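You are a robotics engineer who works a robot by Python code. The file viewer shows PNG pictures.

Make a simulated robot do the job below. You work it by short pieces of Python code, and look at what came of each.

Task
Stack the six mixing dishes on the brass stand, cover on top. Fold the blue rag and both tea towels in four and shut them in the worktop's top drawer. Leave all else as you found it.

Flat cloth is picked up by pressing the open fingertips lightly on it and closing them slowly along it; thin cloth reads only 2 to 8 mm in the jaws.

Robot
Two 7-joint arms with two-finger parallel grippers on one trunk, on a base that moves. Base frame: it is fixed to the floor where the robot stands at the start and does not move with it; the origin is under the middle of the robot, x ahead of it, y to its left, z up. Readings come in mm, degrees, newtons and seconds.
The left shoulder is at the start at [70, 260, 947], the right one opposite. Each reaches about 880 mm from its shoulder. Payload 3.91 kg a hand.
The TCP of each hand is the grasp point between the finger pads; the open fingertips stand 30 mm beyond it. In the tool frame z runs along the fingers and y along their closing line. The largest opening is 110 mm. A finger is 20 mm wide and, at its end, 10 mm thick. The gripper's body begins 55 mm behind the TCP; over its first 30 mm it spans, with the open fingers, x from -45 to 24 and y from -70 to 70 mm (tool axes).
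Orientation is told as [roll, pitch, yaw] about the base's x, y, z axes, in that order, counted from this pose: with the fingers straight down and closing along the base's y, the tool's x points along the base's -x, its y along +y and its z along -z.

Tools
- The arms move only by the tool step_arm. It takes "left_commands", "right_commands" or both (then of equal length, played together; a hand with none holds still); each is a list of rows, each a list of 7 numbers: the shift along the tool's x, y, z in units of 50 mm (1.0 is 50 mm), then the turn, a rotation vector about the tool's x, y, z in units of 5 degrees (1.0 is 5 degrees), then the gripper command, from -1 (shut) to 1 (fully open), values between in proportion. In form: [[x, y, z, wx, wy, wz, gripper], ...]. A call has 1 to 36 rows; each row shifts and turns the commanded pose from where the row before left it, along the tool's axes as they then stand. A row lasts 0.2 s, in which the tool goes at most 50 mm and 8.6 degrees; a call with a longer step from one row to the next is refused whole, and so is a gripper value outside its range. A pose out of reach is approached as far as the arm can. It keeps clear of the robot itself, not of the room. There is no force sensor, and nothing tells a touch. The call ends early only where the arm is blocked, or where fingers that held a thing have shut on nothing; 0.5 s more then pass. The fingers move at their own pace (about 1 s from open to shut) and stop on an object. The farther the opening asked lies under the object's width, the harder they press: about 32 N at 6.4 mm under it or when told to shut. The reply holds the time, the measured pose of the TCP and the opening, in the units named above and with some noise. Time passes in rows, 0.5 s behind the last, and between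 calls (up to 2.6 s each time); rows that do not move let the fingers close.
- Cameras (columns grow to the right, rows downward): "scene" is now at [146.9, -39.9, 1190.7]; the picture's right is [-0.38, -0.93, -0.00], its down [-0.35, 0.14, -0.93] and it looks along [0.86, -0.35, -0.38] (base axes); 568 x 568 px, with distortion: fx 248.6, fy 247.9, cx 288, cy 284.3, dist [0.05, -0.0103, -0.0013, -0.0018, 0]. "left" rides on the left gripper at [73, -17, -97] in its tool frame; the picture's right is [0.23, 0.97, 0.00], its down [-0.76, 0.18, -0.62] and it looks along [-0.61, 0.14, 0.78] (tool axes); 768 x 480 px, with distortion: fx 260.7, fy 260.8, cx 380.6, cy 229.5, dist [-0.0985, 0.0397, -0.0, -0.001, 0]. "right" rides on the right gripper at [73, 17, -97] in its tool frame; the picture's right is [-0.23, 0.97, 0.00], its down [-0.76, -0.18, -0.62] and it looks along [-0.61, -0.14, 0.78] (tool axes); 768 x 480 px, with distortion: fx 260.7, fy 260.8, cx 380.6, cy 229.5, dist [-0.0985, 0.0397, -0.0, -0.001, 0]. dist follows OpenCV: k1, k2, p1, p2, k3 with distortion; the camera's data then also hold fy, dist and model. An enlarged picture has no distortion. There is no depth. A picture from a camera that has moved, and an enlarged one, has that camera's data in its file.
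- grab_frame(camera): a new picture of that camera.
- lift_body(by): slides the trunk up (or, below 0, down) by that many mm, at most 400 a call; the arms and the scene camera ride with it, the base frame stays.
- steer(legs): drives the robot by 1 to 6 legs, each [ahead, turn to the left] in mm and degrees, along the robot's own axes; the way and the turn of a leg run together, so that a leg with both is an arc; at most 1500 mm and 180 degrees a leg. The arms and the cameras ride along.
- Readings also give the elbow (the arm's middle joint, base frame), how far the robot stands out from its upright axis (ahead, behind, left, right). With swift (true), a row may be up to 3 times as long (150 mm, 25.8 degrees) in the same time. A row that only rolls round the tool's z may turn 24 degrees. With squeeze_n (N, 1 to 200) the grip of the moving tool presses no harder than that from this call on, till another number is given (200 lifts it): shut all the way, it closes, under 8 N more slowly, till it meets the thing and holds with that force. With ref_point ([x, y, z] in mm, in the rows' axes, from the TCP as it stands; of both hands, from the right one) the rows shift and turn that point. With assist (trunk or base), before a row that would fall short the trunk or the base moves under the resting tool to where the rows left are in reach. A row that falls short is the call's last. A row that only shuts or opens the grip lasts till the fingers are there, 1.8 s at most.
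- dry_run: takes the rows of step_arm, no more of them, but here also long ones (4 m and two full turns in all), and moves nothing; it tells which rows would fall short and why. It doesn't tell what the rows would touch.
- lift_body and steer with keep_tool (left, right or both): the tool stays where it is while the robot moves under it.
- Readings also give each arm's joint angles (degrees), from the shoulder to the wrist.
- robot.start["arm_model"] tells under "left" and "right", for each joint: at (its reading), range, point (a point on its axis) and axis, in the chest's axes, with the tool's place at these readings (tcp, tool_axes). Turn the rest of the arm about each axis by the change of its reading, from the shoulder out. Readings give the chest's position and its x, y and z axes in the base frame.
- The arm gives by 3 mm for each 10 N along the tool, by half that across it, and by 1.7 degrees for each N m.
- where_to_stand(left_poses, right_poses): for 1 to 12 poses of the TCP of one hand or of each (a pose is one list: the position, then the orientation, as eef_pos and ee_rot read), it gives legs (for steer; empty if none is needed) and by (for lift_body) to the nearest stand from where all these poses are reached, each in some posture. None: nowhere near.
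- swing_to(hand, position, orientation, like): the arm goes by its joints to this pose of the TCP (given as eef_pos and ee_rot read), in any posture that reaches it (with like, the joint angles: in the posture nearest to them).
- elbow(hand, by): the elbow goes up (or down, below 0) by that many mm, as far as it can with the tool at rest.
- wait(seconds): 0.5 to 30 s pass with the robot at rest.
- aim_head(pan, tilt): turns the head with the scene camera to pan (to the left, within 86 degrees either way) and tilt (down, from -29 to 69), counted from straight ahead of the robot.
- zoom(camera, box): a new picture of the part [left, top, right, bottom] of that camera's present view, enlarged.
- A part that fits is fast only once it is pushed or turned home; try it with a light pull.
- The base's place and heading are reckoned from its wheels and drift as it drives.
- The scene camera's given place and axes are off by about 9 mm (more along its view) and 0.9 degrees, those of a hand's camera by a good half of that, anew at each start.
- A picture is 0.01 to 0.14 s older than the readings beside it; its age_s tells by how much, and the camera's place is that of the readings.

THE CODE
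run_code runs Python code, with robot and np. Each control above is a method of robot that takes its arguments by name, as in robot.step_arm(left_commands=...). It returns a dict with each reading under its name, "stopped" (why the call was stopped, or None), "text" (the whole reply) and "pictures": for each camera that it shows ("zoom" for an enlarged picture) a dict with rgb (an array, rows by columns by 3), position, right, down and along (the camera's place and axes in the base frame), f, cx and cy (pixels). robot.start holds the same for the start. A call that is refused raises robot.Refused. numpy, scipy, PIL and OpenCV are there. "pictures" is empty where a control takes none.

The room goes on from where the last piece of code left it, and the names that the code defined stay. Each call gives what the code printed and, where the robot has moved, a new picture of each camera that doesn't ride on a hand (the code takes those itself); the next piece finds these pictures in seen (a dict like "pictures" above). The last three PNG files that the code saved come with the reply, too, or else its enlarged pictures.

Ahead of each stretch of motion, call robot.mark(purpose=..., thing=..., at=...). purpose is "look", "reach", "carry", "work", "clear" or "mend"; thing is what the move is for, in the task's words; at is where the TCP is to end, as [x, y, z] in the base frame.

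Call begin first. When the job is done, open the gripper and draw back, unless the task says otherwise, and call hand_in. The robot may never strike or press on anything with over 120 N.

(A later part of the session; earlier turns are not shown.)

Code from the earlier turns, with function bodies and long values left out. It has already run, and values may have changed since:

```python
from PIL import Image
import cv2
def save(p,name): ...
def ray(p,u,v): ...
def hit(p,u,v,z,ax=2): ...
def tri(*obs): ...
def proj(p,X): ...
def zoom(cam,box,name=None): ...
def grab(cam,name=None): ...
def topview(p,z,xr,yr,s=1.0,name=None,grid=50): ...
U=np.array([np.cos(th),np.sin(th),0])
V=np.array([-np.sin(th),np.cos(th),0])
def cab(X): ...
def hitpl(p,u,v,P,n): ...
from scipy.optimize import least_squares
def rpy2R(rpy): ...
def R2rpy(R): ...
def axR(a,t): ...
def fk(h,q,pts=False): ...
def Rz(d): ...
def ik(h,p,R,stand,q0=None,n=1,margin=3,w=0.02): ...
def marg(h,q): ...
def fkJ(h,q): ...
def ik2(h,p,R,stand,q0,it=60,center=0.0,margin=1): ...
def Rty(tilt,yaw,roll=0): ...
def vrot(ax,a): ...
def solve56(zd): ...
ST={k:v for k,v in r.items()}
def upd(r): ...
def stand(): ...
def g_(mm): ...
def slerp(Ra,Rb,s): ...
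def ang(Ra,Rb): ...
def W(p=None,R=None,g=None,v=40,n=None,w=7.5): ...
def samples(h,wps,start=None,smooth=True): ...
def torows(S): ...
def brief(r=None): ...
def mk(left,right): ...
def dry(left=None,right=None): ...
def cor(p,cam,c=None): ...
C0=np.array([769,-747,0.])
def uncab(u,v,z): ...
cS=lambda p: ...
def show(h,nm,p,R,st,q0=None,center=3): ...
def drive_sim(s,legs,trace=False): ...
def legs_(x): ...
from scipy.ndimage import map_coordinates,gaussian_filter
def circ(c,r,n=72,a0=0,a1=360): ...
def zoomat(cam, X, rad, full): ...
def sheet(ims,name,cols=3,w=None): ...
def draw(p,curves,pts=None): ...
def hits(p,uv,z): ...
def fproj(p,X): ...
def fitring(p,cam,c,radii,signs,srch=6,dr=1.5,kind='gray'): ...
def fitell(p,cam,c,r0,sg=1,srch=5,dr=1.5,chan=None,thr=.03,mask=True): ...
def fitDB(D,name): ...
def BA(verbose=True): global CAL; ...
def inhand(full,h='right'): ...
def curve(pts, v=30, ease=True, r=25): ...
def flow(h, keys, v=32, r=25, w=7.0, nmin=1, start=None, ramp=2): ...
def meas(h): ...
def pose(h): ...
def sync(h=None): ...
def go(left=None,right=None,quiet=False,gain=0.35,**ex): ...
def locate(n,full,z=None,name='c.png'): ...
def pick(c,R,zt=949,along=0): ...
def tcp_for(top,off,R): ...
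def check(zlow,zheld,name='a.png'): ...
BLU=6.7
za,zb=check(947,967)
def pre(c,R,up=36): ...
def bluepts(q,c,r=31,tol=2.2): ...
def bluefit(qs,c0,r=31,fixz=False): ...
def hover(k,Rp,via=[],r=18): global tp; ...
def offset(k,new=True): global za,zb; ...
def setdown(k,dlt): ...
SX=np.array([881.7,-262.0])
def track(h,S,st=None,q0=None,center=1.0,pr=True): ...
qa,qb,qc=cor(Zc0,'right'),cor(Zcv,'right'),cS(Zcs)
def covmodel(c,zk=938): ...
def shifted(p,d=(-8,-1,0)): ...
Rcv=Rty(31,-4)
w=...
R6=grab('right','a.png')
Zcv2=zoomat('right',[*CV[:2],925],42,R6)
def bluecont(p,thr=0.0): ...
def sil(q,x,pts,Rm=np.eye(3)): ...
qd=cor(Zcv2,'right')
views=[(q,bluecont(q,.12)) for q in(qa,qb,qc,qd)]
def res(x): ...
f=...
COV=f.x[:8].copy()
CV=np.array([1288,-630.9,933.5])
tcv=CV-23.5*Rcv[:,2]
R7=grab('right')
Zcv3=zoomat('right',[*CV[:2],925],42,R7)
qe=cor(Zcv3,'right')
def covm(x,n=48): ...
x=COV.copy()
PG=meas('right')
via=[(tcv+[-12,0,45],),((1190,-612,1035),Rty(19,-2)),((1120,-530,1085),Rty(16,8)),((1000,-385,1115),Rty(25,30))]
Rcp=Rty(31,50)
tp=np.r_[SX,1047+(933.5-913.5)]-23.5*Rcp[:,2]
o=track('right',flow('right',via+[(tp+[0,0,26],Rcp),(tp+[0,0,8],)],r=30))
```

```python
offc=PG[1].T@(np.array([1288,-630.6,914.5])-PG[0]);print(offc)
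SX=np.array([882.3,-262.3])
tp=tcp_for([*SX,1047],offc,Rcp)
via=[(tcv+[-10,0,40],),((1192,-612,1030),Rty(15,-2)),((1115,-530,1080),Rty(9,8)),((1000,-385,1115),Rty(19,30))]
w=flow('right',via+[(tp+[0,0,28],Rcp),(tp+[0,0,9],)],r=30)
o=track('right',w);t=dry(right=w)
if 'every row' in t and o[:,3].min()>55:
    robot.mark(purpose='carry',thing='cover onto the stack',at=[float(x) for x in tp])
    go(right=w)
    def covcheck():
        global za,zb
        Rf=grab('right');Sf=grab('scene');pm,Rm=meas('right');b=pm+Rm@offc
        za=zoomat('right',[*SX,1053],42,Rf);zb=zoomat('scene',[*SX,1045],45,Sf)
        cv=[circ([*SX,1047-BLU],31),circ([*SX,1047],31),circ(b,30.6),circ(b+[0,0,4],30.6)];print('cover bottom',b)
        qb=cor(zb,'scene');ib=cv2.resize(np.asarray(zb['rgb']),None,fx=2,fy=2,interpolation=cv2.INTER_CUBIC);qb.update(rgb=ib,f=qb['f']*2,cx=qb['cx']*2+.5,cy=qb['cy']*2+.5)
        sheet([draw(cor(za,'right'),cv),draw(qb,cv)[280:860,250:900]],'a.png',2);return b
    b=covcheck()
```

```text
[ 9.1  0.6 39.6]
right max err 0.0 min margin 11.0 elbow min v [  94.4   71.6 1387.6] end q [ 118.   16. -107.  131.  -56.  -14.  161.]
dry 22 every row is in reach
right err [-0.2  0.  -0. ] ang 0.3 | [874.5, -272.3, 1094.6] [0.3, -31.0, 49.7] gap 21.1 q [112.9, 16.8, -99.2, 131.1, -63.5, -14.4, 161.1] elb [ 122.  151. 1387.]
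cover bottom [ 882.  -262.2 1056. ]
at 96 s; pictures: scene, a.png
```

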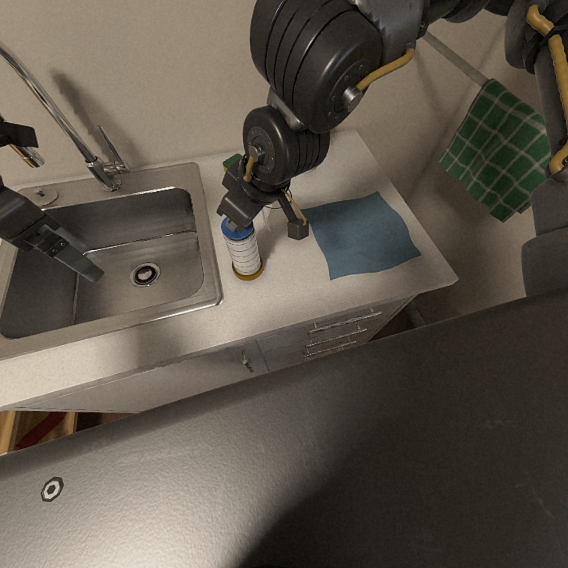

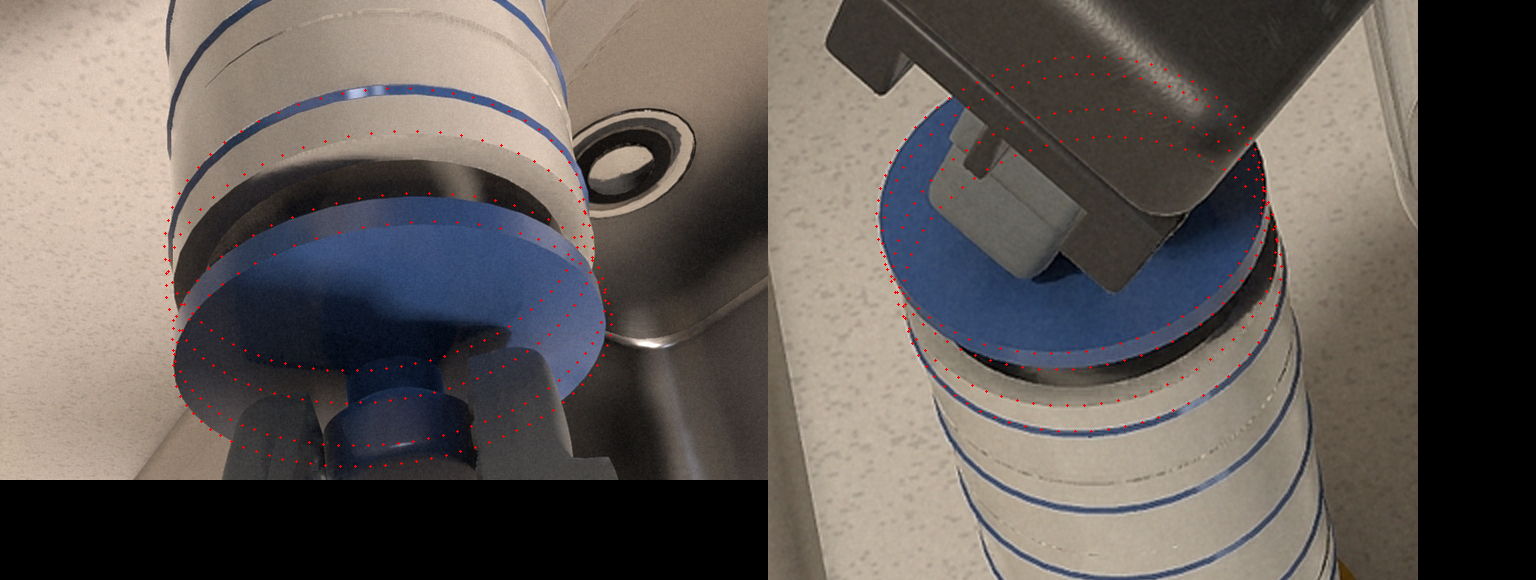

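```python
p,R=pose('right');t=p+[0.1,0.3,-9.0]
go(right=[W(t+[0,0,4.8],n=1),W(t+[0,0,-0.9],v=2.9)])
b=covcheck()
```

```text
right err [ 0.4 -0.2  1.7] ang 0.26 | [875.1, -272.2, 1086.4] [0.2, -31.0, 49.6] gap 21.1 q [111.8, 16.6, -99.8, 131.0, -63.4, -15.8, 160.8] elb [ 126.  152. 1380.]
cover bottom [ 882.6 -262.1 1047.8]
at 97 s; pictures: scene, a.png
```

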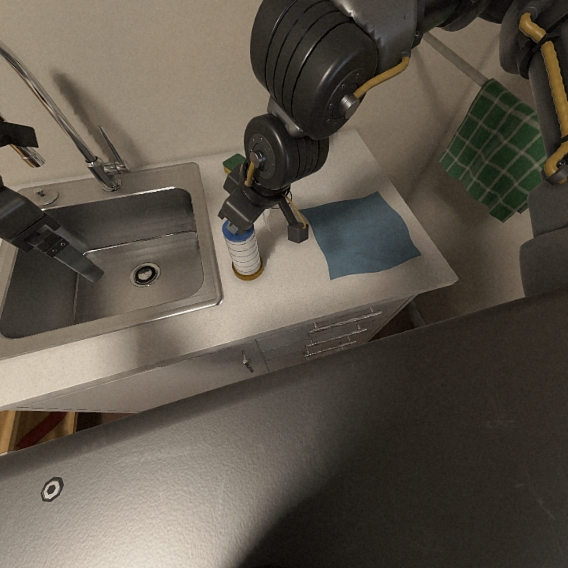

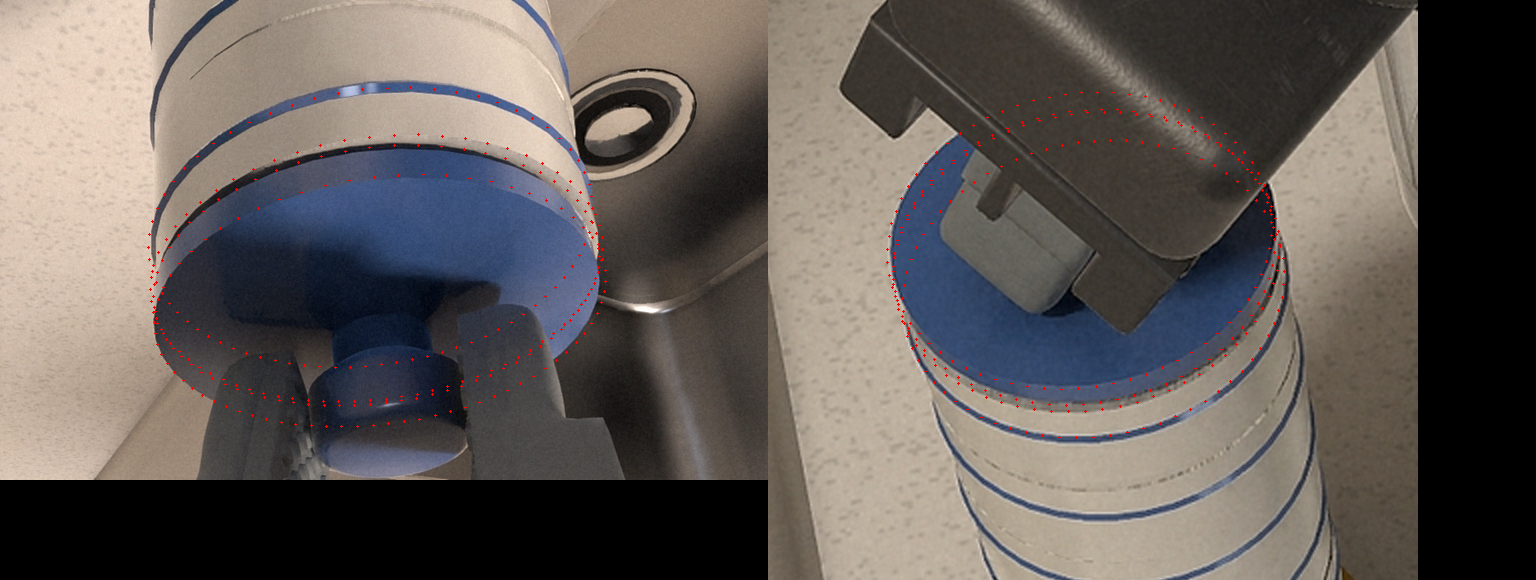

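```python
robot.mark(purpose='clear',thing='cover',at=[float(x) for x in t+[0,0,30]])
go(right=[W(g=g_(44),n=1)])
b=covcheck();save(za,'b.png')
```

```text
right err [ 0.2 -0.  -0.1] ang 0.13 | [875.1, -272.1, 1085.2] [0.2, -31.1, 49.7] gap 44.1 q [111.7, 16.6, -99.9, 131.0, -63.4, -16.1, 160.8] elb [ 127.  152. 1379.]
cover bottom [ 882.7 -262.  1046.6]
at 97 s; pictures: scene, a.png, b.png
```

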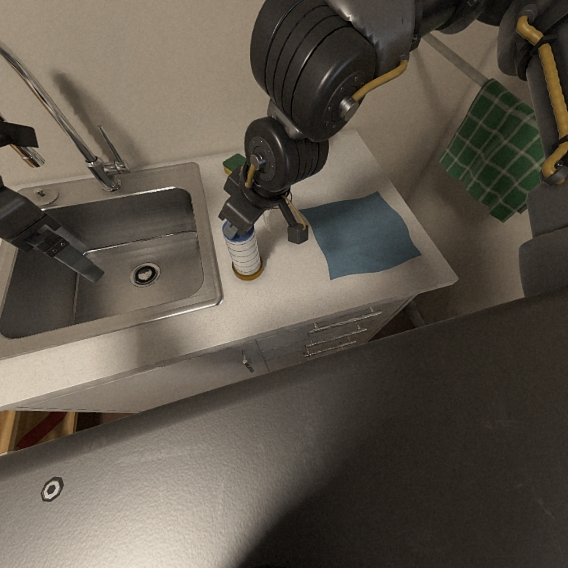

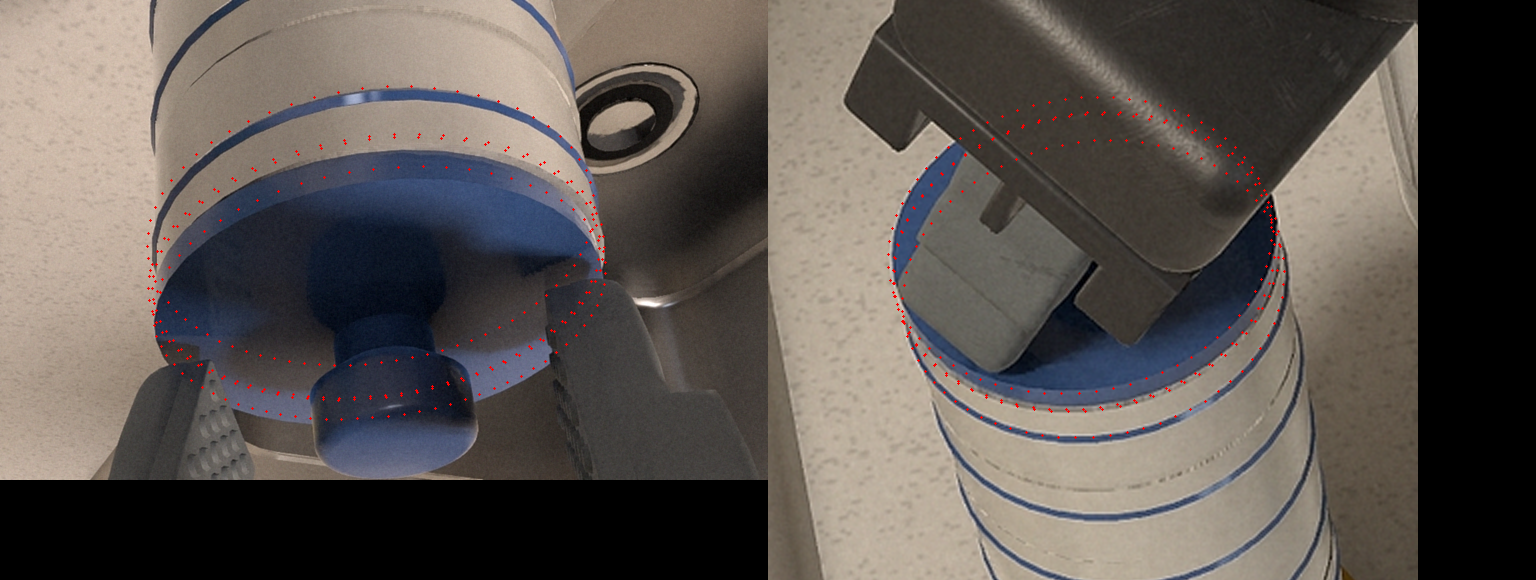

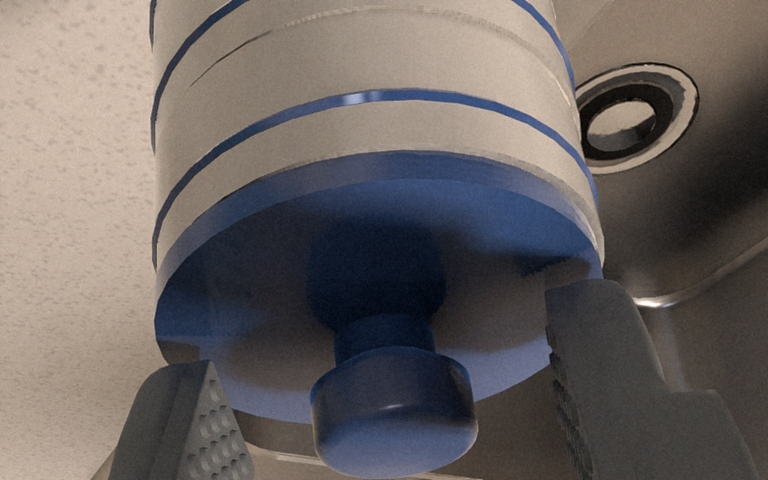

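```python
Zrag=zoom('scene',[285,165,465,305],'a.png');Zg=zoom('scene',[425,70,568,230],'b.png')
def topcab(q,z,ur,vr,s=2.0,name=None,grid=50):
    q2=dict(q);Rc=np.stack([U,V,[0,0,1.]])
    q2['position']=Rc@(q['position']-C0)
    for k in('right','down','along'): q2[k]=Rc@q[k]
    return topview(q2,z,ur,vr,s,name,grid)
topcab(cS(Zrag),911,(-40,380),(-30,380),2,'c.png');
```

```text
at 97 s; pictures: a.png, b.png, c.png
```

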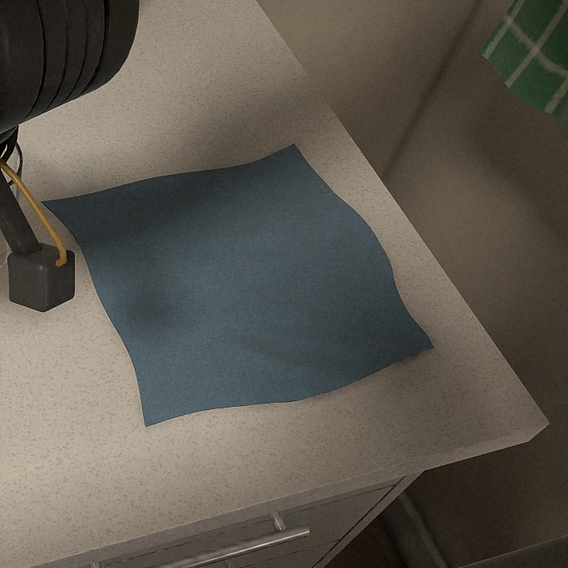

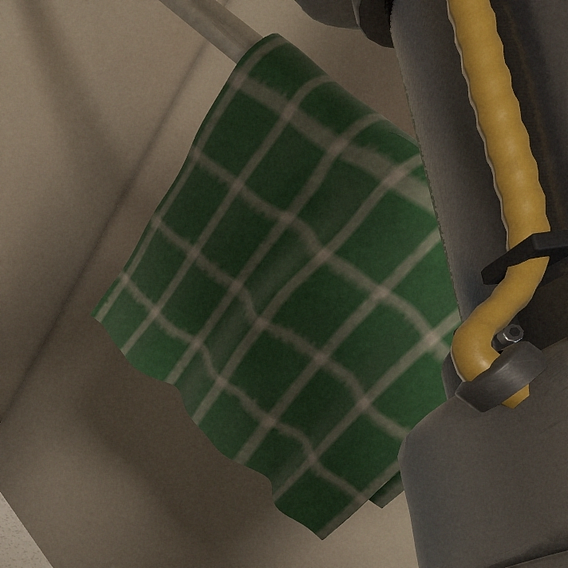

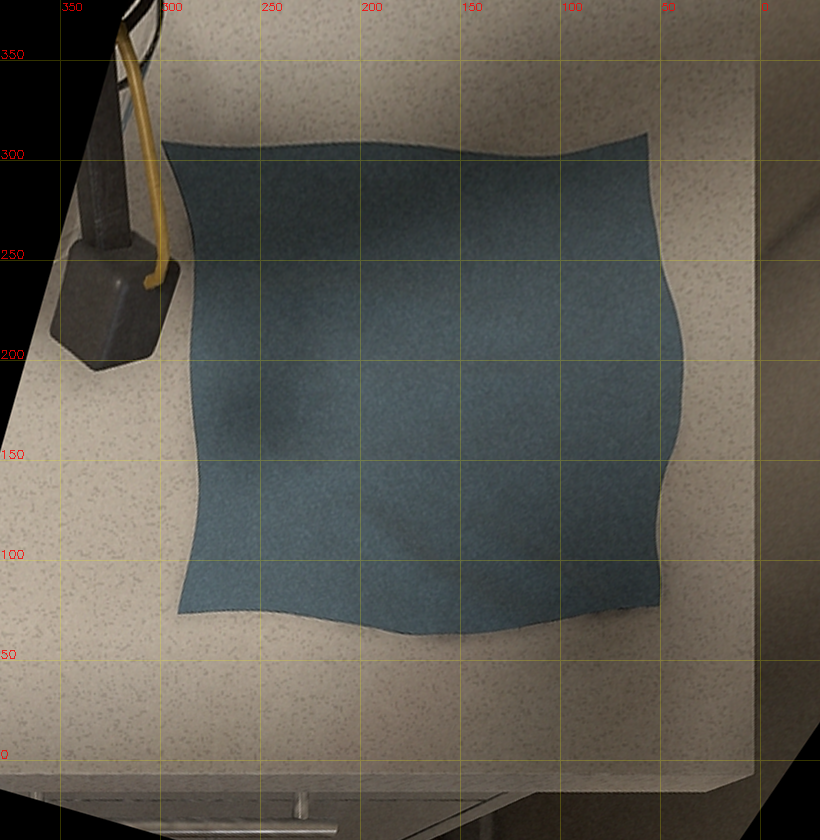

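```python
Ze=zoom('scene',[340,215,435,290],'a.png')
robot.mark(purpose='look',thing='tea towels on the rails',at=[float(x) for x in pose('right')[0]])
p,R=pose('right')
st=stand();print(st,cab([st[0],st[1],0]))
print(robot.dry_run(right_commands=torows(flow('right',[(p+[-12,-15,45],),((780,-400,1180),Rty(35,20))])))['text'])
```

```text
(427.6, -290.6, np.float64(6.194037430282476), 1246.6) [-291.8  489.6    0. ]
right hand would fall short: row 5, 6, 7, 8, 9 (row 5: joint 3, 4, 7 at its end (1 is at the shoulder); short by 18.0 mm and 4.0 degrees; the last pose is in reach with the trunk moved by -150.0 mm; with assist the robot looks for a place from which the rows are in reach)
at 97 s; pictures: scene, a.png
```

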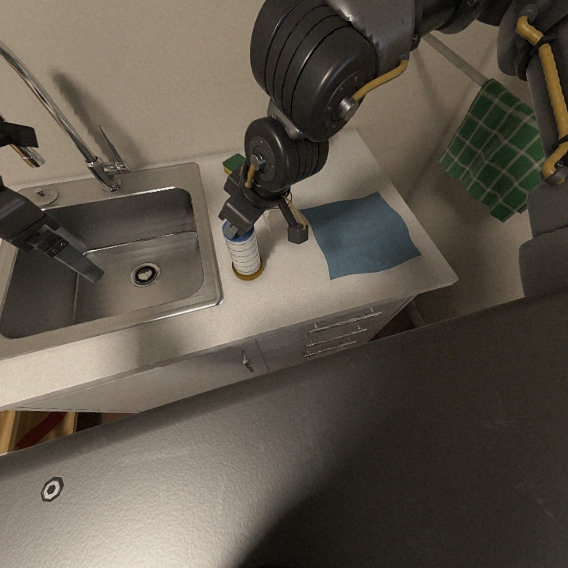

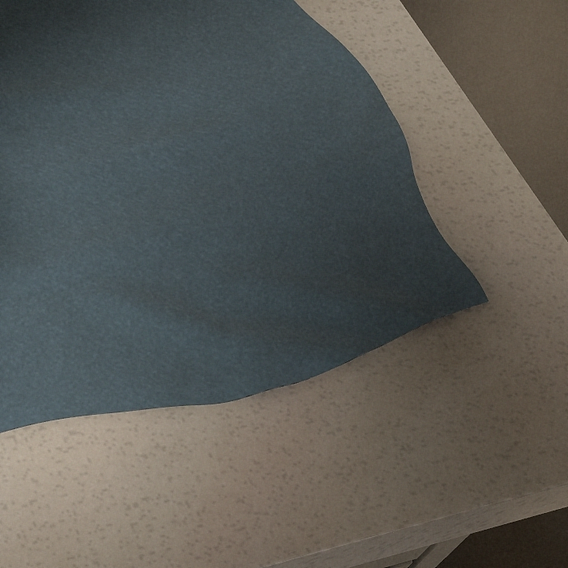

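```python
def Rc(tilt=0,yaw=0,roll=0): return Rty(tilt,yaw+6,roll)
def stc(u,v,hd,z): b=uncab(u,v,0);return (b[0],b[1],hd+6,z)
BK=[30,10,0,75,0,-85,0]
def best(h,nm,p,R,st,seeds):
    o=[]
    for k,q0 in seeds.items():
        for j7 in (q0[6],-100,100):
            e,q,P=ik2(h,p,R,st,list(q0[:6])+[j7],center=3,it=50)
            if e<2 and not any(np.abs(q-x[1]).max()<15 for x in o): o.append((k,q,P))
    print(f' {h[0]} {nm:9s}',' | '.join(f'{np.round(q).astype(int)} m{marg(h,q):.0f} elb{np.round(cab(P[3])).astype(int)}'.replace('  ',' ') for k,q,P in o) or 'NONE')
SD=dict(black=BK,blue=[90,20,-115,80,-60,0,100])
for st in [stc(-290,440,-18,1400)]:
    print(st)
    for h,nm,p,R in [('right','far',(290,75,940),Rc(0,0,-90)),('right','mid',(190,75,1040),Rc(20,0,-90)),('right','near',(60,75,945),Rc(45,0,-90)),
                     ('left','far',(290,265,940),Rc(0,0,90)),('left','mid',(190,265,1040),Rc(20,0,90)),('left','near',(60,265,945),Rc(45,0,90)),
                     ('right','2nd R',(130,70,940),Rc(0,0,0)),('right','2nd mid',(130,170,1040),Rc(15,0,0)),('left','2nd R',(130,70,940),Rc(0,0,0)),('left','2nd L',(130,290,945),Rc(45,-90,90)),
                     ('right','handle',(-45,262,815),Rc(55,0,90)),('right','handle2',(-300,262,815),Rc(55,0,90)),('left','handle',(-45,262,815),Rc(55,0,90)),('left','handle2',(-300,262,815),Rc(55,0,90)),
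                     ('right','gtop',(45,-60,1140),Rc(80,0,180)),('right','gbot',(45,-60,1045),Rc(90,0,0)),('left','gtop',(45,-60,1140),Rc(80,-25,180)),('left','gbot',(45,-60,1045),Rc(90,-25,0)),
                     ('right','rtop',(30,-55,1400),Rc(80,0,180)),('right','rbot',(30,-55,1305),Rc(90,0,0)),('left','rtop',(30,-55,1400),Rc(80,-25,180)),('left','rbot',(30,-55,1305),Rc(90,-25,0))]:
        best(h,nm,uncab(*p),R,st,SD)
```

```text
(np.float64(434.59612650543323), np.float64(-339.72362038557924), -12, 1400)
 r far       [ 50 -2 -6 36 -40 -85 -63] m21 elb[ -2  92 1183] | [ 45 -5 -5 45 -10 -91 -90] m18 elb[ -16 118 1158] | [ 77 -12 136 26 51 35 131] m11 elb[ 57 114 1295] | [ 78  -5 -142  28 -49  35  34] m5 elb[ 57 107 1300]
 r mid       [ 22 -10  5 104 -13 -107 -99] m8 elb[-125 176 1065] | [ 22  -3  -7 104  12 -107 -111] m8 elb[-134 141 1062] | [ 89  31 -111 101 -55 -20  48] m29 elb[ -35 -96 1381]
 r near      [ -6 33 -22 119 -20 -52 -47] m25 elb[-369 -13 1075] | [-11 10  4 118 -41 -55 -61] m26 elb[-364 116 1029] | [ 45  53 -105 119  19 -52 -22] m25 elb[-227 -153 1219] | [ 32 54 -85 119 11 -52 -27] m25 elb[-266 -143 1190]
 l far       [ 42 -15 -15 48 -24 -92 -27] m8 elb[ 75 482 1149] | [ 40 -17 -20 50 10 -93 -55] m6 elb[ 59 472 1144] | [ 48 -13 -16 37 -50 -85 -1] m10 elb[ 107 484 1180] | [ 77 -18 -130  29 -59  23  75] m5 elb[ 137 431 1298]
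 l mid       [ 31  -7 -48  94  1 -112 -26] m3 elb[ 37 535 1092] | [ 34  -5 -56  94  17 -113 -34] m2 elb[ 55 542 1101] | [ 95 -13 -122  88 -67 -11 120] m10 elb[ 168 449 1416]
 l near      [ 38  -3 -95  94 -13 -111  31] m4 elb[ 57 545 1101] | [ 41  -4 -103  94  4 -110  22] m5 elb[ 71 538 1113]
 r 2nd R     [ 18  0  -7  93  5 -111 -16] m4 elb[-164 132 1049] | [ 20  5 -19  92  29 -112 -29] m3 elb[-162 103 1054] | [ 18  -5  3  93 -15 -111  -5] m4 elb[-156 155 1051] | [ 79  26 -113  87 -62  -9 133] m22 elb[ -20 -68 1321]
 r 2nd mid   [ 90  20 -114 113 -63 -23 162] m10 elb[ 11 -40 1391]
 l 2nd R     NONE
 l 2nd L     [ 27 19 -50 99 -52 -34 -47] m32 elb[ 61 704 1082] | [ 60  25 -106 101 -17 -23 -23] m41 elb[ 188 695 1216] | [ 49 26 -87 101 -29 -25 -31] m43 elb[ 153 715 1167]
 r handle    [-33  1 -23 99  9 -12 80] m24 elb[-475 233 1067] | [-27 11 -40 99 25 -14 89] m34 elb[-460 166 1054] | [ -7 23 -77 96 53 -23 106] m31 elb[-378  69 1042] | [ 44  -3 -146  92 -75 -106 -61] m1 elb[ -63 133 1109]
 r handle2   [-61  6 -13 96  0 19 79] m5 elb[-614 238 1191] | [-41 28 -67 92 55  9 104] m25 elb[-558  93 1129]
 l handle    [ 29 -20 -123  60 -12 -102  55] m3 elb[ -44 474 1087] | [ 29 -20 -132  60  16 -102  34] m3 elb[ -46 475 1086] | [ 28 -21 -119  57 -29 -102  69] m2 elb[ -51 468 1089]
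 l handle2   NONE
 r gtop      [ -20  41  13 128 -20 -17 -132] m16 elb[-446 -50 1126] | [ 38  79 -94 128  46 -18 -127] m16 elb[-358 -196 1318]
 r gbot      [-13 10 31 108 -45  3 19] m33 elb[-385 109 1035] | [ -5 59 -47 108 40  4 46] m36 elb[-399 -127 1186] | [ 16 64 -80 107 57  0 51] m27 elb[-350 -158 1216]
 l gtop      NONE
 l gbot      NONE
 r rtop      NONE
 r rbot      [-27 65 21 143 -4 -25 68] m1 elb[-453 -145 1252] | [ 114  95 -146 143  31 -23  61] m1 elb[-424 -188 1370]
 l rtop      NONE
 l rbot      NONE
at 97 s; pictures: none, as the robot has not moved
```

```python
for st in [stc(-292,490,-22,1370)]:
    print(st)
    for h,nm,p,R in [('right','far',(285,75,940),Rc(0,0,-90)),('right','mid',(190,75,1020),Rc(12,0,-90)),('right','near',(100,75,942),Rc(20,0,-90)),
                     ('left','far',(285,265,940),Rc(0,0,-90)),('left','mid',(190,265,1020),Rc(12,0,-90)),('left','near',(100,265,942),Rc(20,0,-90))]:
        best(h,nm,uncab(*p),R,st,SD)
for st in [stc(-292,490,-50,1370)]:
    print(st)
    for h,nm,p,R in [('right','2nd R',(75,70,936),Rc(22,0,0)),('right','2nd mid',(75,170,1016),Rc(22,0,0)),('right','2nd L',(75,260,940),Rc(22,0,0)),
        ('left','2nd R',(185,70,936),Rc(-15,0,180)),('left','2nd mid',(185,170,1016),Rc(-15,0,180)),('left','2nd L',(185,260,940),Rc(-15,0,180)),
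                     ('right','handle',(-45,262,815),Rc(55,0,90)),('right','handle2',(-300,262,815),Rc(55,0,90)),
                     ('right','gtop',(45,-60,1140),Rc(80,0,180)),('right','gtop',(45,-35,1160),Rc(80,0,-90)),('right','gbot',(45,-60,1045),Rc(90,0,0)),('left','gtop',(45,-60,1140),Rc(80,-30,180)),('left','gbot',(45,-60,1045),Rc(90,-30,0)),('left','gbot',(45,-60,1045),Rc(70,-30,0)),('left','gbot180',(45,-60,1045),Rc(70,-30,180)),
                     ('right','rtop',(30,-55,1400),Rc(80,0,180)),('right','rbot',(30,-55,1305),Rc(90,0,0)),('left','rtop',(30,-55,1400),Rc(80,-30,180)),('left','rbot',(30,-55,1305),Rc(90,-30,0))]:
        best(h,nm,uncab(*p),R,st,SD)
```

```text
(np.float64(427.380659551314), np.float64(-290.20658254370096), -16, 1370)
 r far       [ 56 -3 -5 30 -31 -85 -75] m20 elb[ -9 122 1185] | [ 52 -5 -4 37 -12 -89 -93] m18 elb[ -16 139 1165]
 r mid       [ 31  -8  5  92 -12 -112 -102] m3 elb[-102 186 1065] | [ 31  -4  -4  92  7 -112 -113] m3 elb[-110 164 1062] | [ 92  26 -114  87 -58  -5  40] m26 elb[ -49 -39 1371]
 r near      [ 13 -14  20 107 -24 -100 -108] m9 elb[-190 255 1016] | [ 11  -7  5 107  7 -100 -124] m15 elb[-213 223 1007] | [ 77  40 -108 105 -49 -29  34] m35 elb[-131 -94 1289]
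 l far       [ 45 -20 -22 45 32 -94 110] m3 elb[ 66 473 1142] | [ 60 -14 -24  22 -62 -74 -163] m9 elb[ 138 487 1212] | [ 43 -18 -21 49 16 -95 123] m5 elb[ 68 485 1132] | [ 43 -17 -17 50 -4 -96 140] m6 elb[ 73 493 1129] | [ 81 -19 -137  31 -56  31 -95] m4 elb[ 136 445 1293]
 l mid       [ 33 -13 -38  86  0 -114 151] m1 elb[ 33 524 1078] | [ 95 -12 -120  78 -65  0 -66] m11 elb[ 168 470 1389]
 l near      [ 35  -6 -77  88  41 -109 147] m6 elb[ 45 557 1067] | [ 22 -15 -40  86 -49 -110 -160] m5 elb[ -29 538 1044] | [ 84 -22 -123  82 -72 -18 -51] m1 elb[ 123 427 1316]
(np.float64(427.380659551314), np.float64(-290.20658254370096), -44, 1370)
 r 2nd R     [ 21 -18 -11 83 -17 -89 -18] m5 elb[-253 228 1046] | [ 21 -19 -18 83 18 -89 -47] m4 elb[-248 237 1048] | [ 25 -16 -6 78 -52 -87 13] m7 elb[-247 199 1055] | [ 73  8 -101  79 -51 -20 104] m31 elb[-231 -21 1254]
 r 2nd mid   [ 19 -18 -33 100  6 -104 -19] m5 elb[-257 248 1042] | [ 22 -15 -42  99  27 -104 -30] m8 elb[-257 224 1044] | [ 85  -1 -105  96 -59 -22 132] m22 elb[-178  3 1328]
 r 2nd L     [ 12 -15 -45 94 -6 -91  3] m8 elb[-293 269 1023] | [ 13 -15 -52 94 20 -91 -16] m8 elb[-290 268 1024] | [ 13 -16 -39 93 -32 -91 22] m7 elb[-285 270 1026] | [ 69  -9 -102  88 -63 -36 129] m14 elb[-158  65 1232]
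 l 2nd R     [ 54 -8 11 29 -54 -93 -74] m15 elb[ 121 327 1172] | [ 45 -13  9  47 -17 -101 -109] m10 elb[ 72 333 1133] | [ 81  -5 -135  34 -50  44  15] m12 elb[ 146 287 1290]
 l 2nd mid   [ 93  20 -118  81 -58  21  23] m26 elb[ 266 390 1374]
 l 2nd L     [ 83  32 -115  92 -56  7  20] m28 elb[ 300 460 1314]
 r handle    [-15  3 -35 96 -10 -28 81] m26 elb[-496 321 997] | [ 15 20 -87 95 22 -30 114] m43 elb[-463 132 1016]
 r handle2   [-45  7  5 109 -44 -11 76] m21 elb[-643 423 1084] | [ -6 47 -90 110 36 -9 103] m34 elb[-662 126 1093]
 r gtop      [ 35  28 -33  99 -33 -13 -131] m41 elb[-430  -2 1105] | [ 77  40 -110 100  19 -11 -103] m37 elb[-424 -101 1291] | [ 63  42 -86 101  4 -10 -111] m43 elb[-446 -85 1233]
 r gtop      [ 37 30 -38 106 -30 -18 -36] m38 elb[-435 -13 1116] | [ 73  41 -100 106  12 -16 -16] m38 elb[-434 -98 1275] | [ 51 39 -64 106 -11 -16 -27] m38 elb[-451 -61 1184]
 r gbot      [ 21  6 -1 80 -51 -2 12] m29 elb[-370 121 1029] | [ 36 32 -61 85  2 10 47] m55 elb[-445  -6 1108] | [ 49 35 -87 84 22  8 60] m58 elb[-431 -44 1156]
 l gtop      [ 71 -15 -97  67 -17 -103 -61] m8 elb[ 73 264 1251] | [ 70 -17 -91  63 -40 -103 -44] m6 elb[ 60 260 1251]
 l gbot      NONE
 l gbot      [ 60 -17 -105  54  33 -91  79] m6 elb[ 37 282 1187] | [ 63 -16 -100  58  -1 -93 108] m7 elb[ 53 278 1203] | [ 64 -17 -97 56 -20 -92 124] m6 elb[ 49 273 1212]
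 l gbot180   [ 64 -18 -96 55 -27 -92 -49] m5 elb[ 45 270 1216] | [ 63 -16 -100  58  -2 -93 -71] m7 elb[ 53 278 1203]
 r rtop      [ 68 31 -30 110 -60 -20 -91] m24 elb[-382 -91 1268] | [ 108  46 -101 112 -11 -12 -75] m32 elb[-463 -100 1455] | [ 94 46 -78 112 -25 -13 -79] m32 elb[-456 -109 1395]
 r rbot      [ 51 38 -42 112 -26 -16 70] m32 elb[-444 -67 1194] | [ 74 47 -80 113  1 -15 79] m31 elb[-467 -103 1298]
 l rtop      [ 88 -15 -76  78  0 -114 -101] m1 elb[ 87 249 1363]
 l rbot      [ 85 -14 -93  78  -8 -113 102] m2 elb[ 91 252 1335]
at 97 s; pictures: none, as the robot has not moved
```

```python
def jpath(h,qa,qb,st,n=9):
    x,y,hd,zc=st;Rr=Rz(hd)
    for s in np.linspace(0,1,n):
        a,b,J,P=fkJ(h,np.array(qa)+(np.array(qb)-qa)*s);f=lambda X:np.round(cab(Rr@X+[x,y,zc])).astype(int)
        print('  tip',f(a+30*b[:,2]),'cam',f(a+b@[73,0,-97]),'wrist',f(P[5]),'elbow',f(P[3]))
p,R=pose('right');st0=stand();st1=(*st0[:3],1370)
pu=p+[-10,-12,40]
e,qa,P=ik2('right',pu,R,st0,ST['right_joint angles'])
ptg=uncab(250,400,1130);Rtg=Rc(32,28,-80)
qb=show('right','target',ptg,Rtg,st1,[30,0,-20,95,0,-95,-80])
jpath('right',qa,qb,st1);print(R2rpy(Rtg))
```

```text
r target     e  3.2 [  25  -14  -12  119    0 -114  -94] m1 elb cab[ -39  325 1051]
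  tip [ 155  461 1223] cam [  63  372 1294] wrist [  73  382 1411] elbow [ 108  137 1535]
  tip [ 127  577 1255] cam [  79  442 1285] wrist [  58  427 1400] elbow [ 138  164 1473]
  tip [ 109  653 1320] cam [  94  508 1306] wrist [  44  459 1401] elbow [ 155  190 1405]
  tip [ 123  679 1396] cam [ 117  540 1349] wrist [  39  477 1411] elbow [ 157  214 1335]
  tip [ 176  657 1445] cam [ 151  525 1386] wrist [  49  479 1421] elbow [ 144  238 1264]
  tip [ 247  598 1439] cam [ 186  474 1390] wrist [  73  465 1423] elbow [ 116  261 1198]
  tip [ 306  524 1365] cam [ 213  410 1359] wrist [ 107  437 1405] elbow [  75  283 1139]
  tip [ 317  455 1241] cam [ 229  352 1296] wrist [ 141  398 1360] elbow [  23  304 1089]
  tip [ 265  408 1103] cam [ 229  308 1203] wrist [ 160  353 1288] elbow [ -39  325 1051]
[-31.6  -5.3 115.5]
at 97 s; pictures: none, as the robot has not moved
```

```python
def selfmotion(h,p,R,st,q0,dirn=-1,n=60,pr=6):
    q=np.array(q0,float);x,y,hd,zc=st;Rr=Rz(hd);out=[];prev=None
    for k in range(n):
        a,b,J,P=fkJ(h,q);nv=np.linalg.svd(J)[2][-1]
        if prev is None:
            if (fkJ(h,q+nv)[3][3][2]-P[3][2])*dirn<0: nv=-nv
        elif nv@prev<0: nv=-nv
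        prev=nv;e,q2,P=ik2(h,p,R,st,q+nv*5,it=8)
        if e>1 or np.abs(q2-q).max()<.5 or (out and (P[3][2]-out[-1][1][2])*dirn<0): break
        q=q2;out.append((q,cab(P[3])))
    for q_,el in out[::pr]+out[-1:]: print('  ',np.round(q_).astype(int),'m',round(marg(h,q_)),np.round(el).astype(int))
    return q
for pt,Rt in [(uncab(230,420,1130),Rc(48,25,0)),(uncab(230,420,1130),Rc(45,28,-40))]:
    w=flow('right',[(p+[-4,-5,35],),(pt+[0,0,10],Rt)],r=15)
    o=track('right',w)
    e,q1,P=ik2('right',pt,Rt,st1,o[-1,5:],center=1);print(q1)
    selfmotion('right',pt,Rt,st1,q1)
```

```text
right max err 3.1 min margin 1.0 elbow min v [ 129.7  112.3 1332.4] end q [103.  23. -85. 130. -83. -31. 171.]
[  93.7   21.8 -104.6  126.5  -64.   -51.7  162. ]
   [  91   22 -101  126  -67  -52  162] m 10 [ 141  115 1373]
   [ 79  23 -83 126 -83 -53 160] m 1 [ 133  111 1303]
   [ 79  23 -83 126 -83 -53 160] m 1 [ 133  111 1303]
right max err 0.0 min margin 11.0 elbow min v [  95.3  116.9 1423.7] end q [ 121.   22. -109.  129.  -58.  -26.  127.]
[  99.8   21.8 -112.   125.7  -53.4  -45.7  116.5]
   [  98   23 -109  126  -56  -46  116] m 18 [ 138  113 1408]
   [ 84  25 -89 125 -74 -48 114] m 10 [ 134  100 1332]
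   [ 76  24 -78 125 -83 -49 113] m 1 [ 128  104 1292]
at 97 s; pictures: none, as the robot has not moved
```

```python
for pt,Rt in [(uncab(280,420,1130),Rc(58,22,-50)),(uncab(300,420,1130),Rc(55,15,-60))]:
    w=flow('right',[(p+[0,0,35],),(pt+[0,0,0],Rt)],r=15)
    o=track('right',w)
    e,q1,P=ik2('right',pt,Rt,st1,o[-1,5:],center=1);print(q1)
    selfmotion('right',pt,Rt,st1,q1)
```

```text
right max err 0.0 min margin 11.0 elbow min v [ 114.4  121.3 1387.6] end q [ 115.   21. -112.  125.  -55.  -45.  116.]
[  90.1   26.  -108.1  119.8  -39.3  -60.8   88.3]
   [  88   27 -105  120  -41  -61   87] m 24 [ 130   87 1348]
   [ 72  29 -83 119 -51 -64  77] m 25 [ 110   74 1269]
   [ 57  27 -62 119 -61 -66  66] m 23 [  83   86 1193]
   [ 44  19 -41 118 -70 -70  55] m 14 [  49  125 1124]
   [ 33   8 -22 118 -77 -74  39] m 7 [  10  189 1072]
   [ 26  -3  -8 118 -75 -78  18] m 9 [ -27  258 1045]
   [ 21  -9  -4 119 -59 -80  -5] m 14 [ -58  291 1033]
   [ 18 -11  -7 120 -38 -80 -26] m 12 [ -79  304 1026]
   [ 16 -11 -11 120 -16 -80 -45] m 12 [ -92  310 1022]
   [ 15 -11 -13 120  -8 -81 -51] m 12 [ -94  312 1022]
right max err 0.0 min margin 11.0 elbow min v [ 110.2  148.8 1413.7] end q [ 118.   15. -116.  119.  -58.  -39.  116.]
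[  96.7   17.7 -113.1  114.5  -53.6  -56.4  102. ]
   [  94   19 -110  114  -56  -57  100] m 28 [ 147  137 1388]
   [ 80  22 -89 113 -67 -61  91] m 17 [ 136  116 1309]
   [ 66  21 -68 113 -78 -67  81] m 6 [ 115  121 1232]
   [ 60  19 -58 112 -83 -69  77] m 1 [ 104  131 1200]
at 97 s; pictures: none, as the robot has not moved
```

```python
robot.mark(purpose='clear',thing='cover',at=[875,-272,1208])
r=upd(robot.lift_body(by=123));sync()
pt,Rt=uncab(280,420,1135),Rc(58,22,-50)
w=flow('right',[(pt,Rt,g_(32))],v=32);track('right',w);t=dry(right=w)
if 'every row' in t:
    robot.mark(purpose='reach',thing='blue rag',at=[float(x) for x in pt])
    go(right=w)
    r=upd(robot.elbow(hand='right',by=-320));print(r['text'])
```

```text
right max err 0.0 min margin 11.0 elbow min v [ 136.4  101.5 1385.1] end q [  94.   24. -113.  120.  -39.  -60.   93.]
dry 9 every row is in reach
right err [-0.4 -1.3  0.8] ang 0.34 | [1003.2, -301.3, 1135.8] [-51.0, -32.9, 94.4] gap 32.1 q [93.2, 25.1, -111.1, 120.5, -39.0, -60.2, 91.0] elb [ 135.   96. 1379.]
clock: 104.2
left_eef_pos: [819.4, -6.2, 1252.5]
left_ee_rot: [0.2, 0.2, 141.2]
left_finger_gap: 110.0
left_joint angles: [137.0, 32.9, -125.2, 128.4, -60.8, 26.1, -44.8]
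left_elbow: [687.0, 184.0, 1600.0]
right_eef_pos: [1002.4, -300.1, 1135.8]
right_ee_rot: [-51.0, -32.9, 94.4]
right_finger_gap: 32.1
right_joint angles: [38.6, 11.4, -28.0, 118.3, -83.7, -72.5, 52.7]
right_elbow: [785.0, -574.0, 1094.0]
right hand out of reach, approached as far as the arm can: row 1
trunk travel left (down, up): [-880.0, 60.0]
robot x, y, heading: [425.6, -293.5, 6.4]
stands out: [610.0, 280.0, 520.0, 390.0]
chest position: [427.4, -290.0, 1369.2]
chest axes: [[0.9942, 0.1078, 0.0], [-0.1078, 0.9942, -0.0005], [0.0, 0.0005, 1.0]]
head pan, tilt: [-15.0, 62.1]
at 104 s; pictures: scene
```

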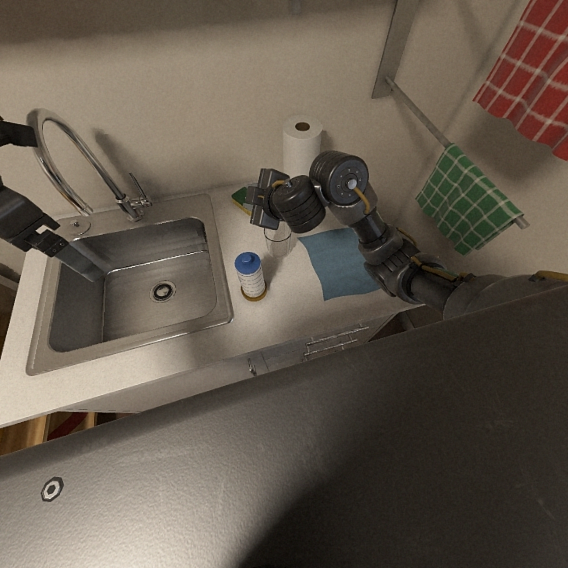

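```python
S9=grab('scene');Zg2=zoom('scene',[405,130,540,265]);Zr2=zoom('scene',[440,0,568,170])
sheet([Zg2['rgb'],Zr2['rgb']],'a.png',2)
robot.mark(purpose='reach',thing='blue rag',at=[958,-519,1136])
r=upd(robot.steer(legs=[[0,-22.5]]));sync();brief()
```

```text
t106.3 stop=None chest[427.7, -291.7, 1369.8] base[427.4, -288.5, -16.4]
  left [898.8, -181.9, 1252.6] [0.1, 0.1, 118.5] gap 110.0 q[136.9, 32.8, -125.1, 128.4, -60.8, 26.0, -44.7] elb[851.0, 46.0, 1600.0]
  right [954.6, -523.6, 1135.3] [-50.9, -32.9, 71.3] gap 32.1 q[38.6, 11.4, -28.2, 118.2, -83.1, -72.9, 52.5] elb[647.0, -690.0, 1095.0]
at 106 s; pictures: scene, a.png
```

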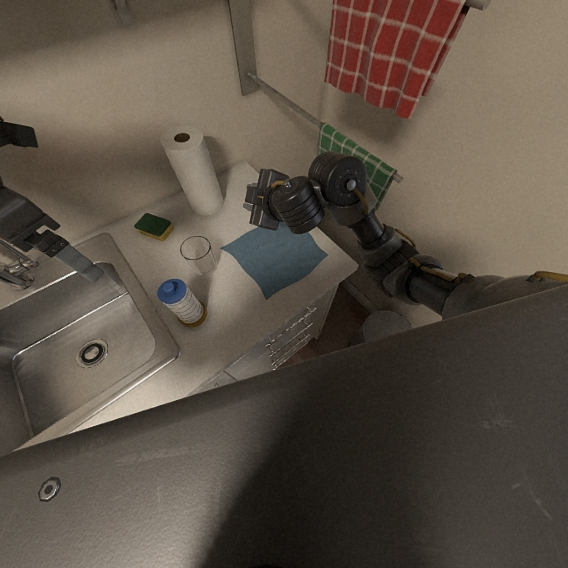

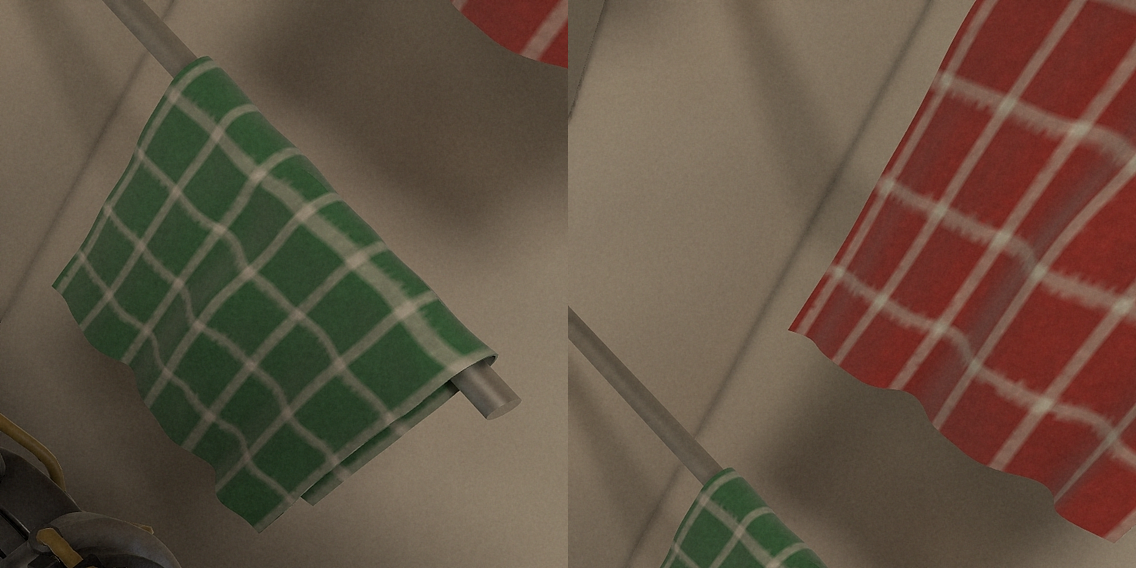

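```python
S10=seen['scene'];Zt=zoom('scene',[145,155,375,345],'a.png');R8=grab('right','b.png')
topcab(cS(Zt),911,(-40,640),(-30,540),1.5,'c.png');
```

```text
at 106 s; pictures: a.png, b.png, c.png
```

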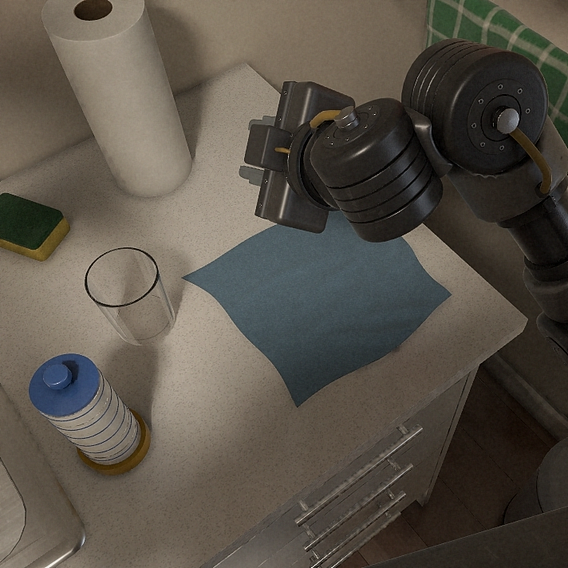

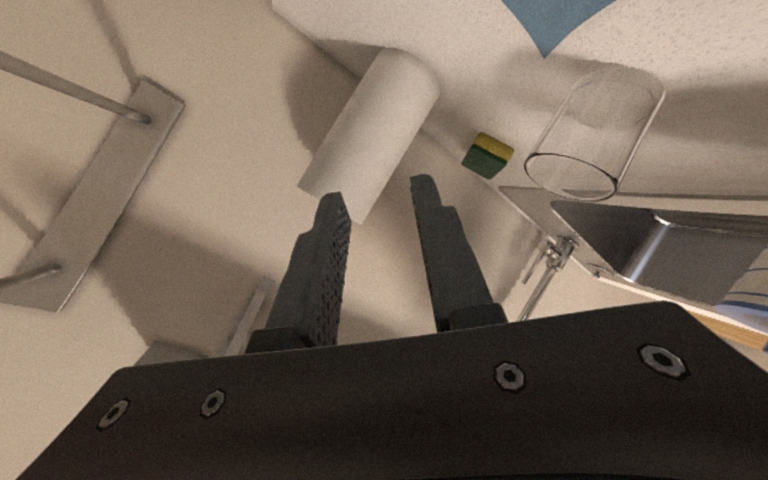

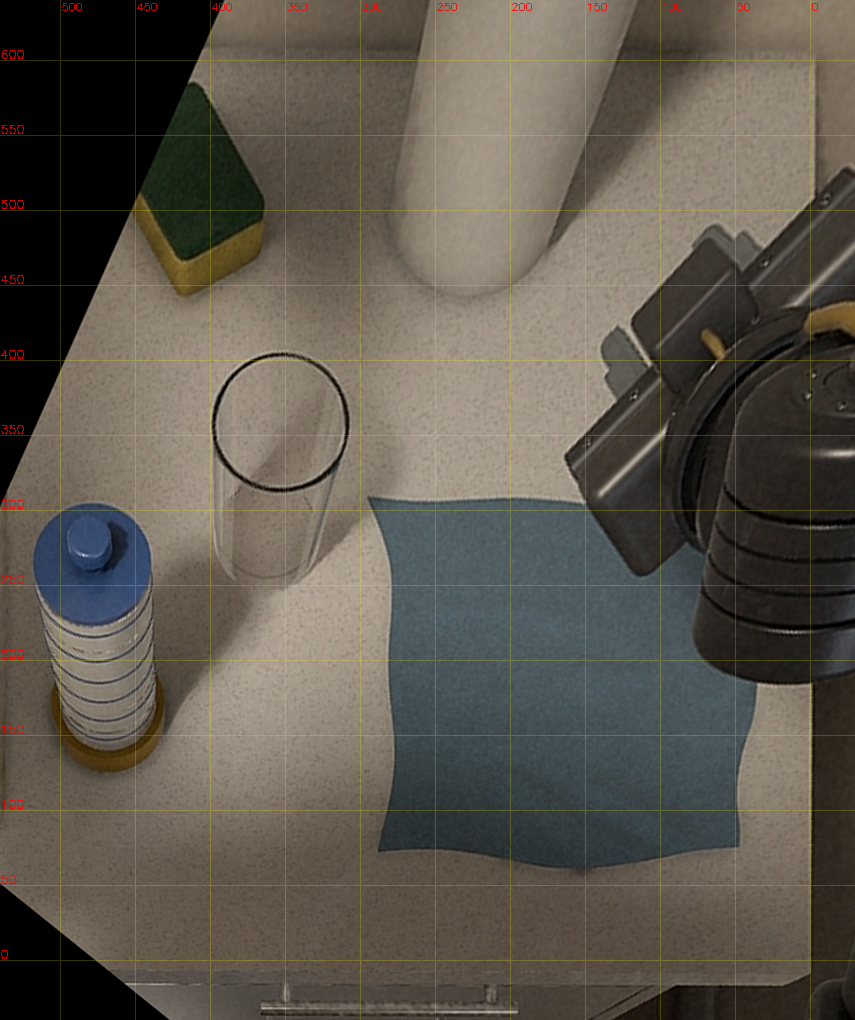

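```python
def resamp(S,n):
    m=len(S)-1;o=[S[0]]
    for i in range(1,n+1):
        t=i*m/n;k=min(int(np.floor(t-1e-9)),m-1);s=t-k
        o.append((S[k][0]+(S[k+1][0]-S[k][0])*s,slerp(S[k][1],S[k+1][1],s),S[k+1][2]))
    return o
def pair(a,b):
    n=max(len(a),len(b))-1;return resamp(a,n),resamp(b,n)
def handpts(p,R):
    o=[((x,y,z),8) for x in(-37,16) for y in(-62,0,62) for z in(-63,-90)]+[((73,0,-97),32),((0,0,-135),48),((0,0,-190),62),((0,0,20),14),((0,0,-20),16)]
    return np.array([p+R@np.array(a) for a,r in o]),np.array([r for a,r in o])
def gap2(A,B):
    m=1e9
    for a,b in zip(A,B):
        P,r=handpts(a[0],a[1]);Q_,s=handpts(b[0],b[1]);m=min(m,(np.linalg.norm(P[:,None]-Q_[None],axis=2)-r[:,None]-s[None]).min())
    return m
RP=Rc(0,0,-90);UP=283
wl=flow('left',[(uncab(240,400,1170),None,g_(32)),(uncab(UP,268,1090),RP),(uncab(UP,266,975),)],v=32,r=40)
wr=flow('right',[(uncab(280,110,1060),Rc(20,0,-80),g_(32)),(uncab(UP,76,975),RP)],v=32,r=40)
print(len(wl),len(wr));wl,wr=pair(wl,wr);print('gap',gap2(wl,wr))
ol=track('left',wl);orr=track('right',wr);t=dry(wl,wr)
```

```text
17 14
gap 25.135660589079947
left max err 0.0 min margin 9.0 elbow min v [ 161.7  459.3 1328.7] end q [  87.  -14. -129.   42.  -60.   25.  -94.]
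right max err 0.1 min margin 1.0 elbow min v [ -70.2  -39.1 1268.7] end q [  83.   -8. -146.   24.  -53.   44.   28.]
dry 16 every row is in reach
at 106 s; pictures: scene
```

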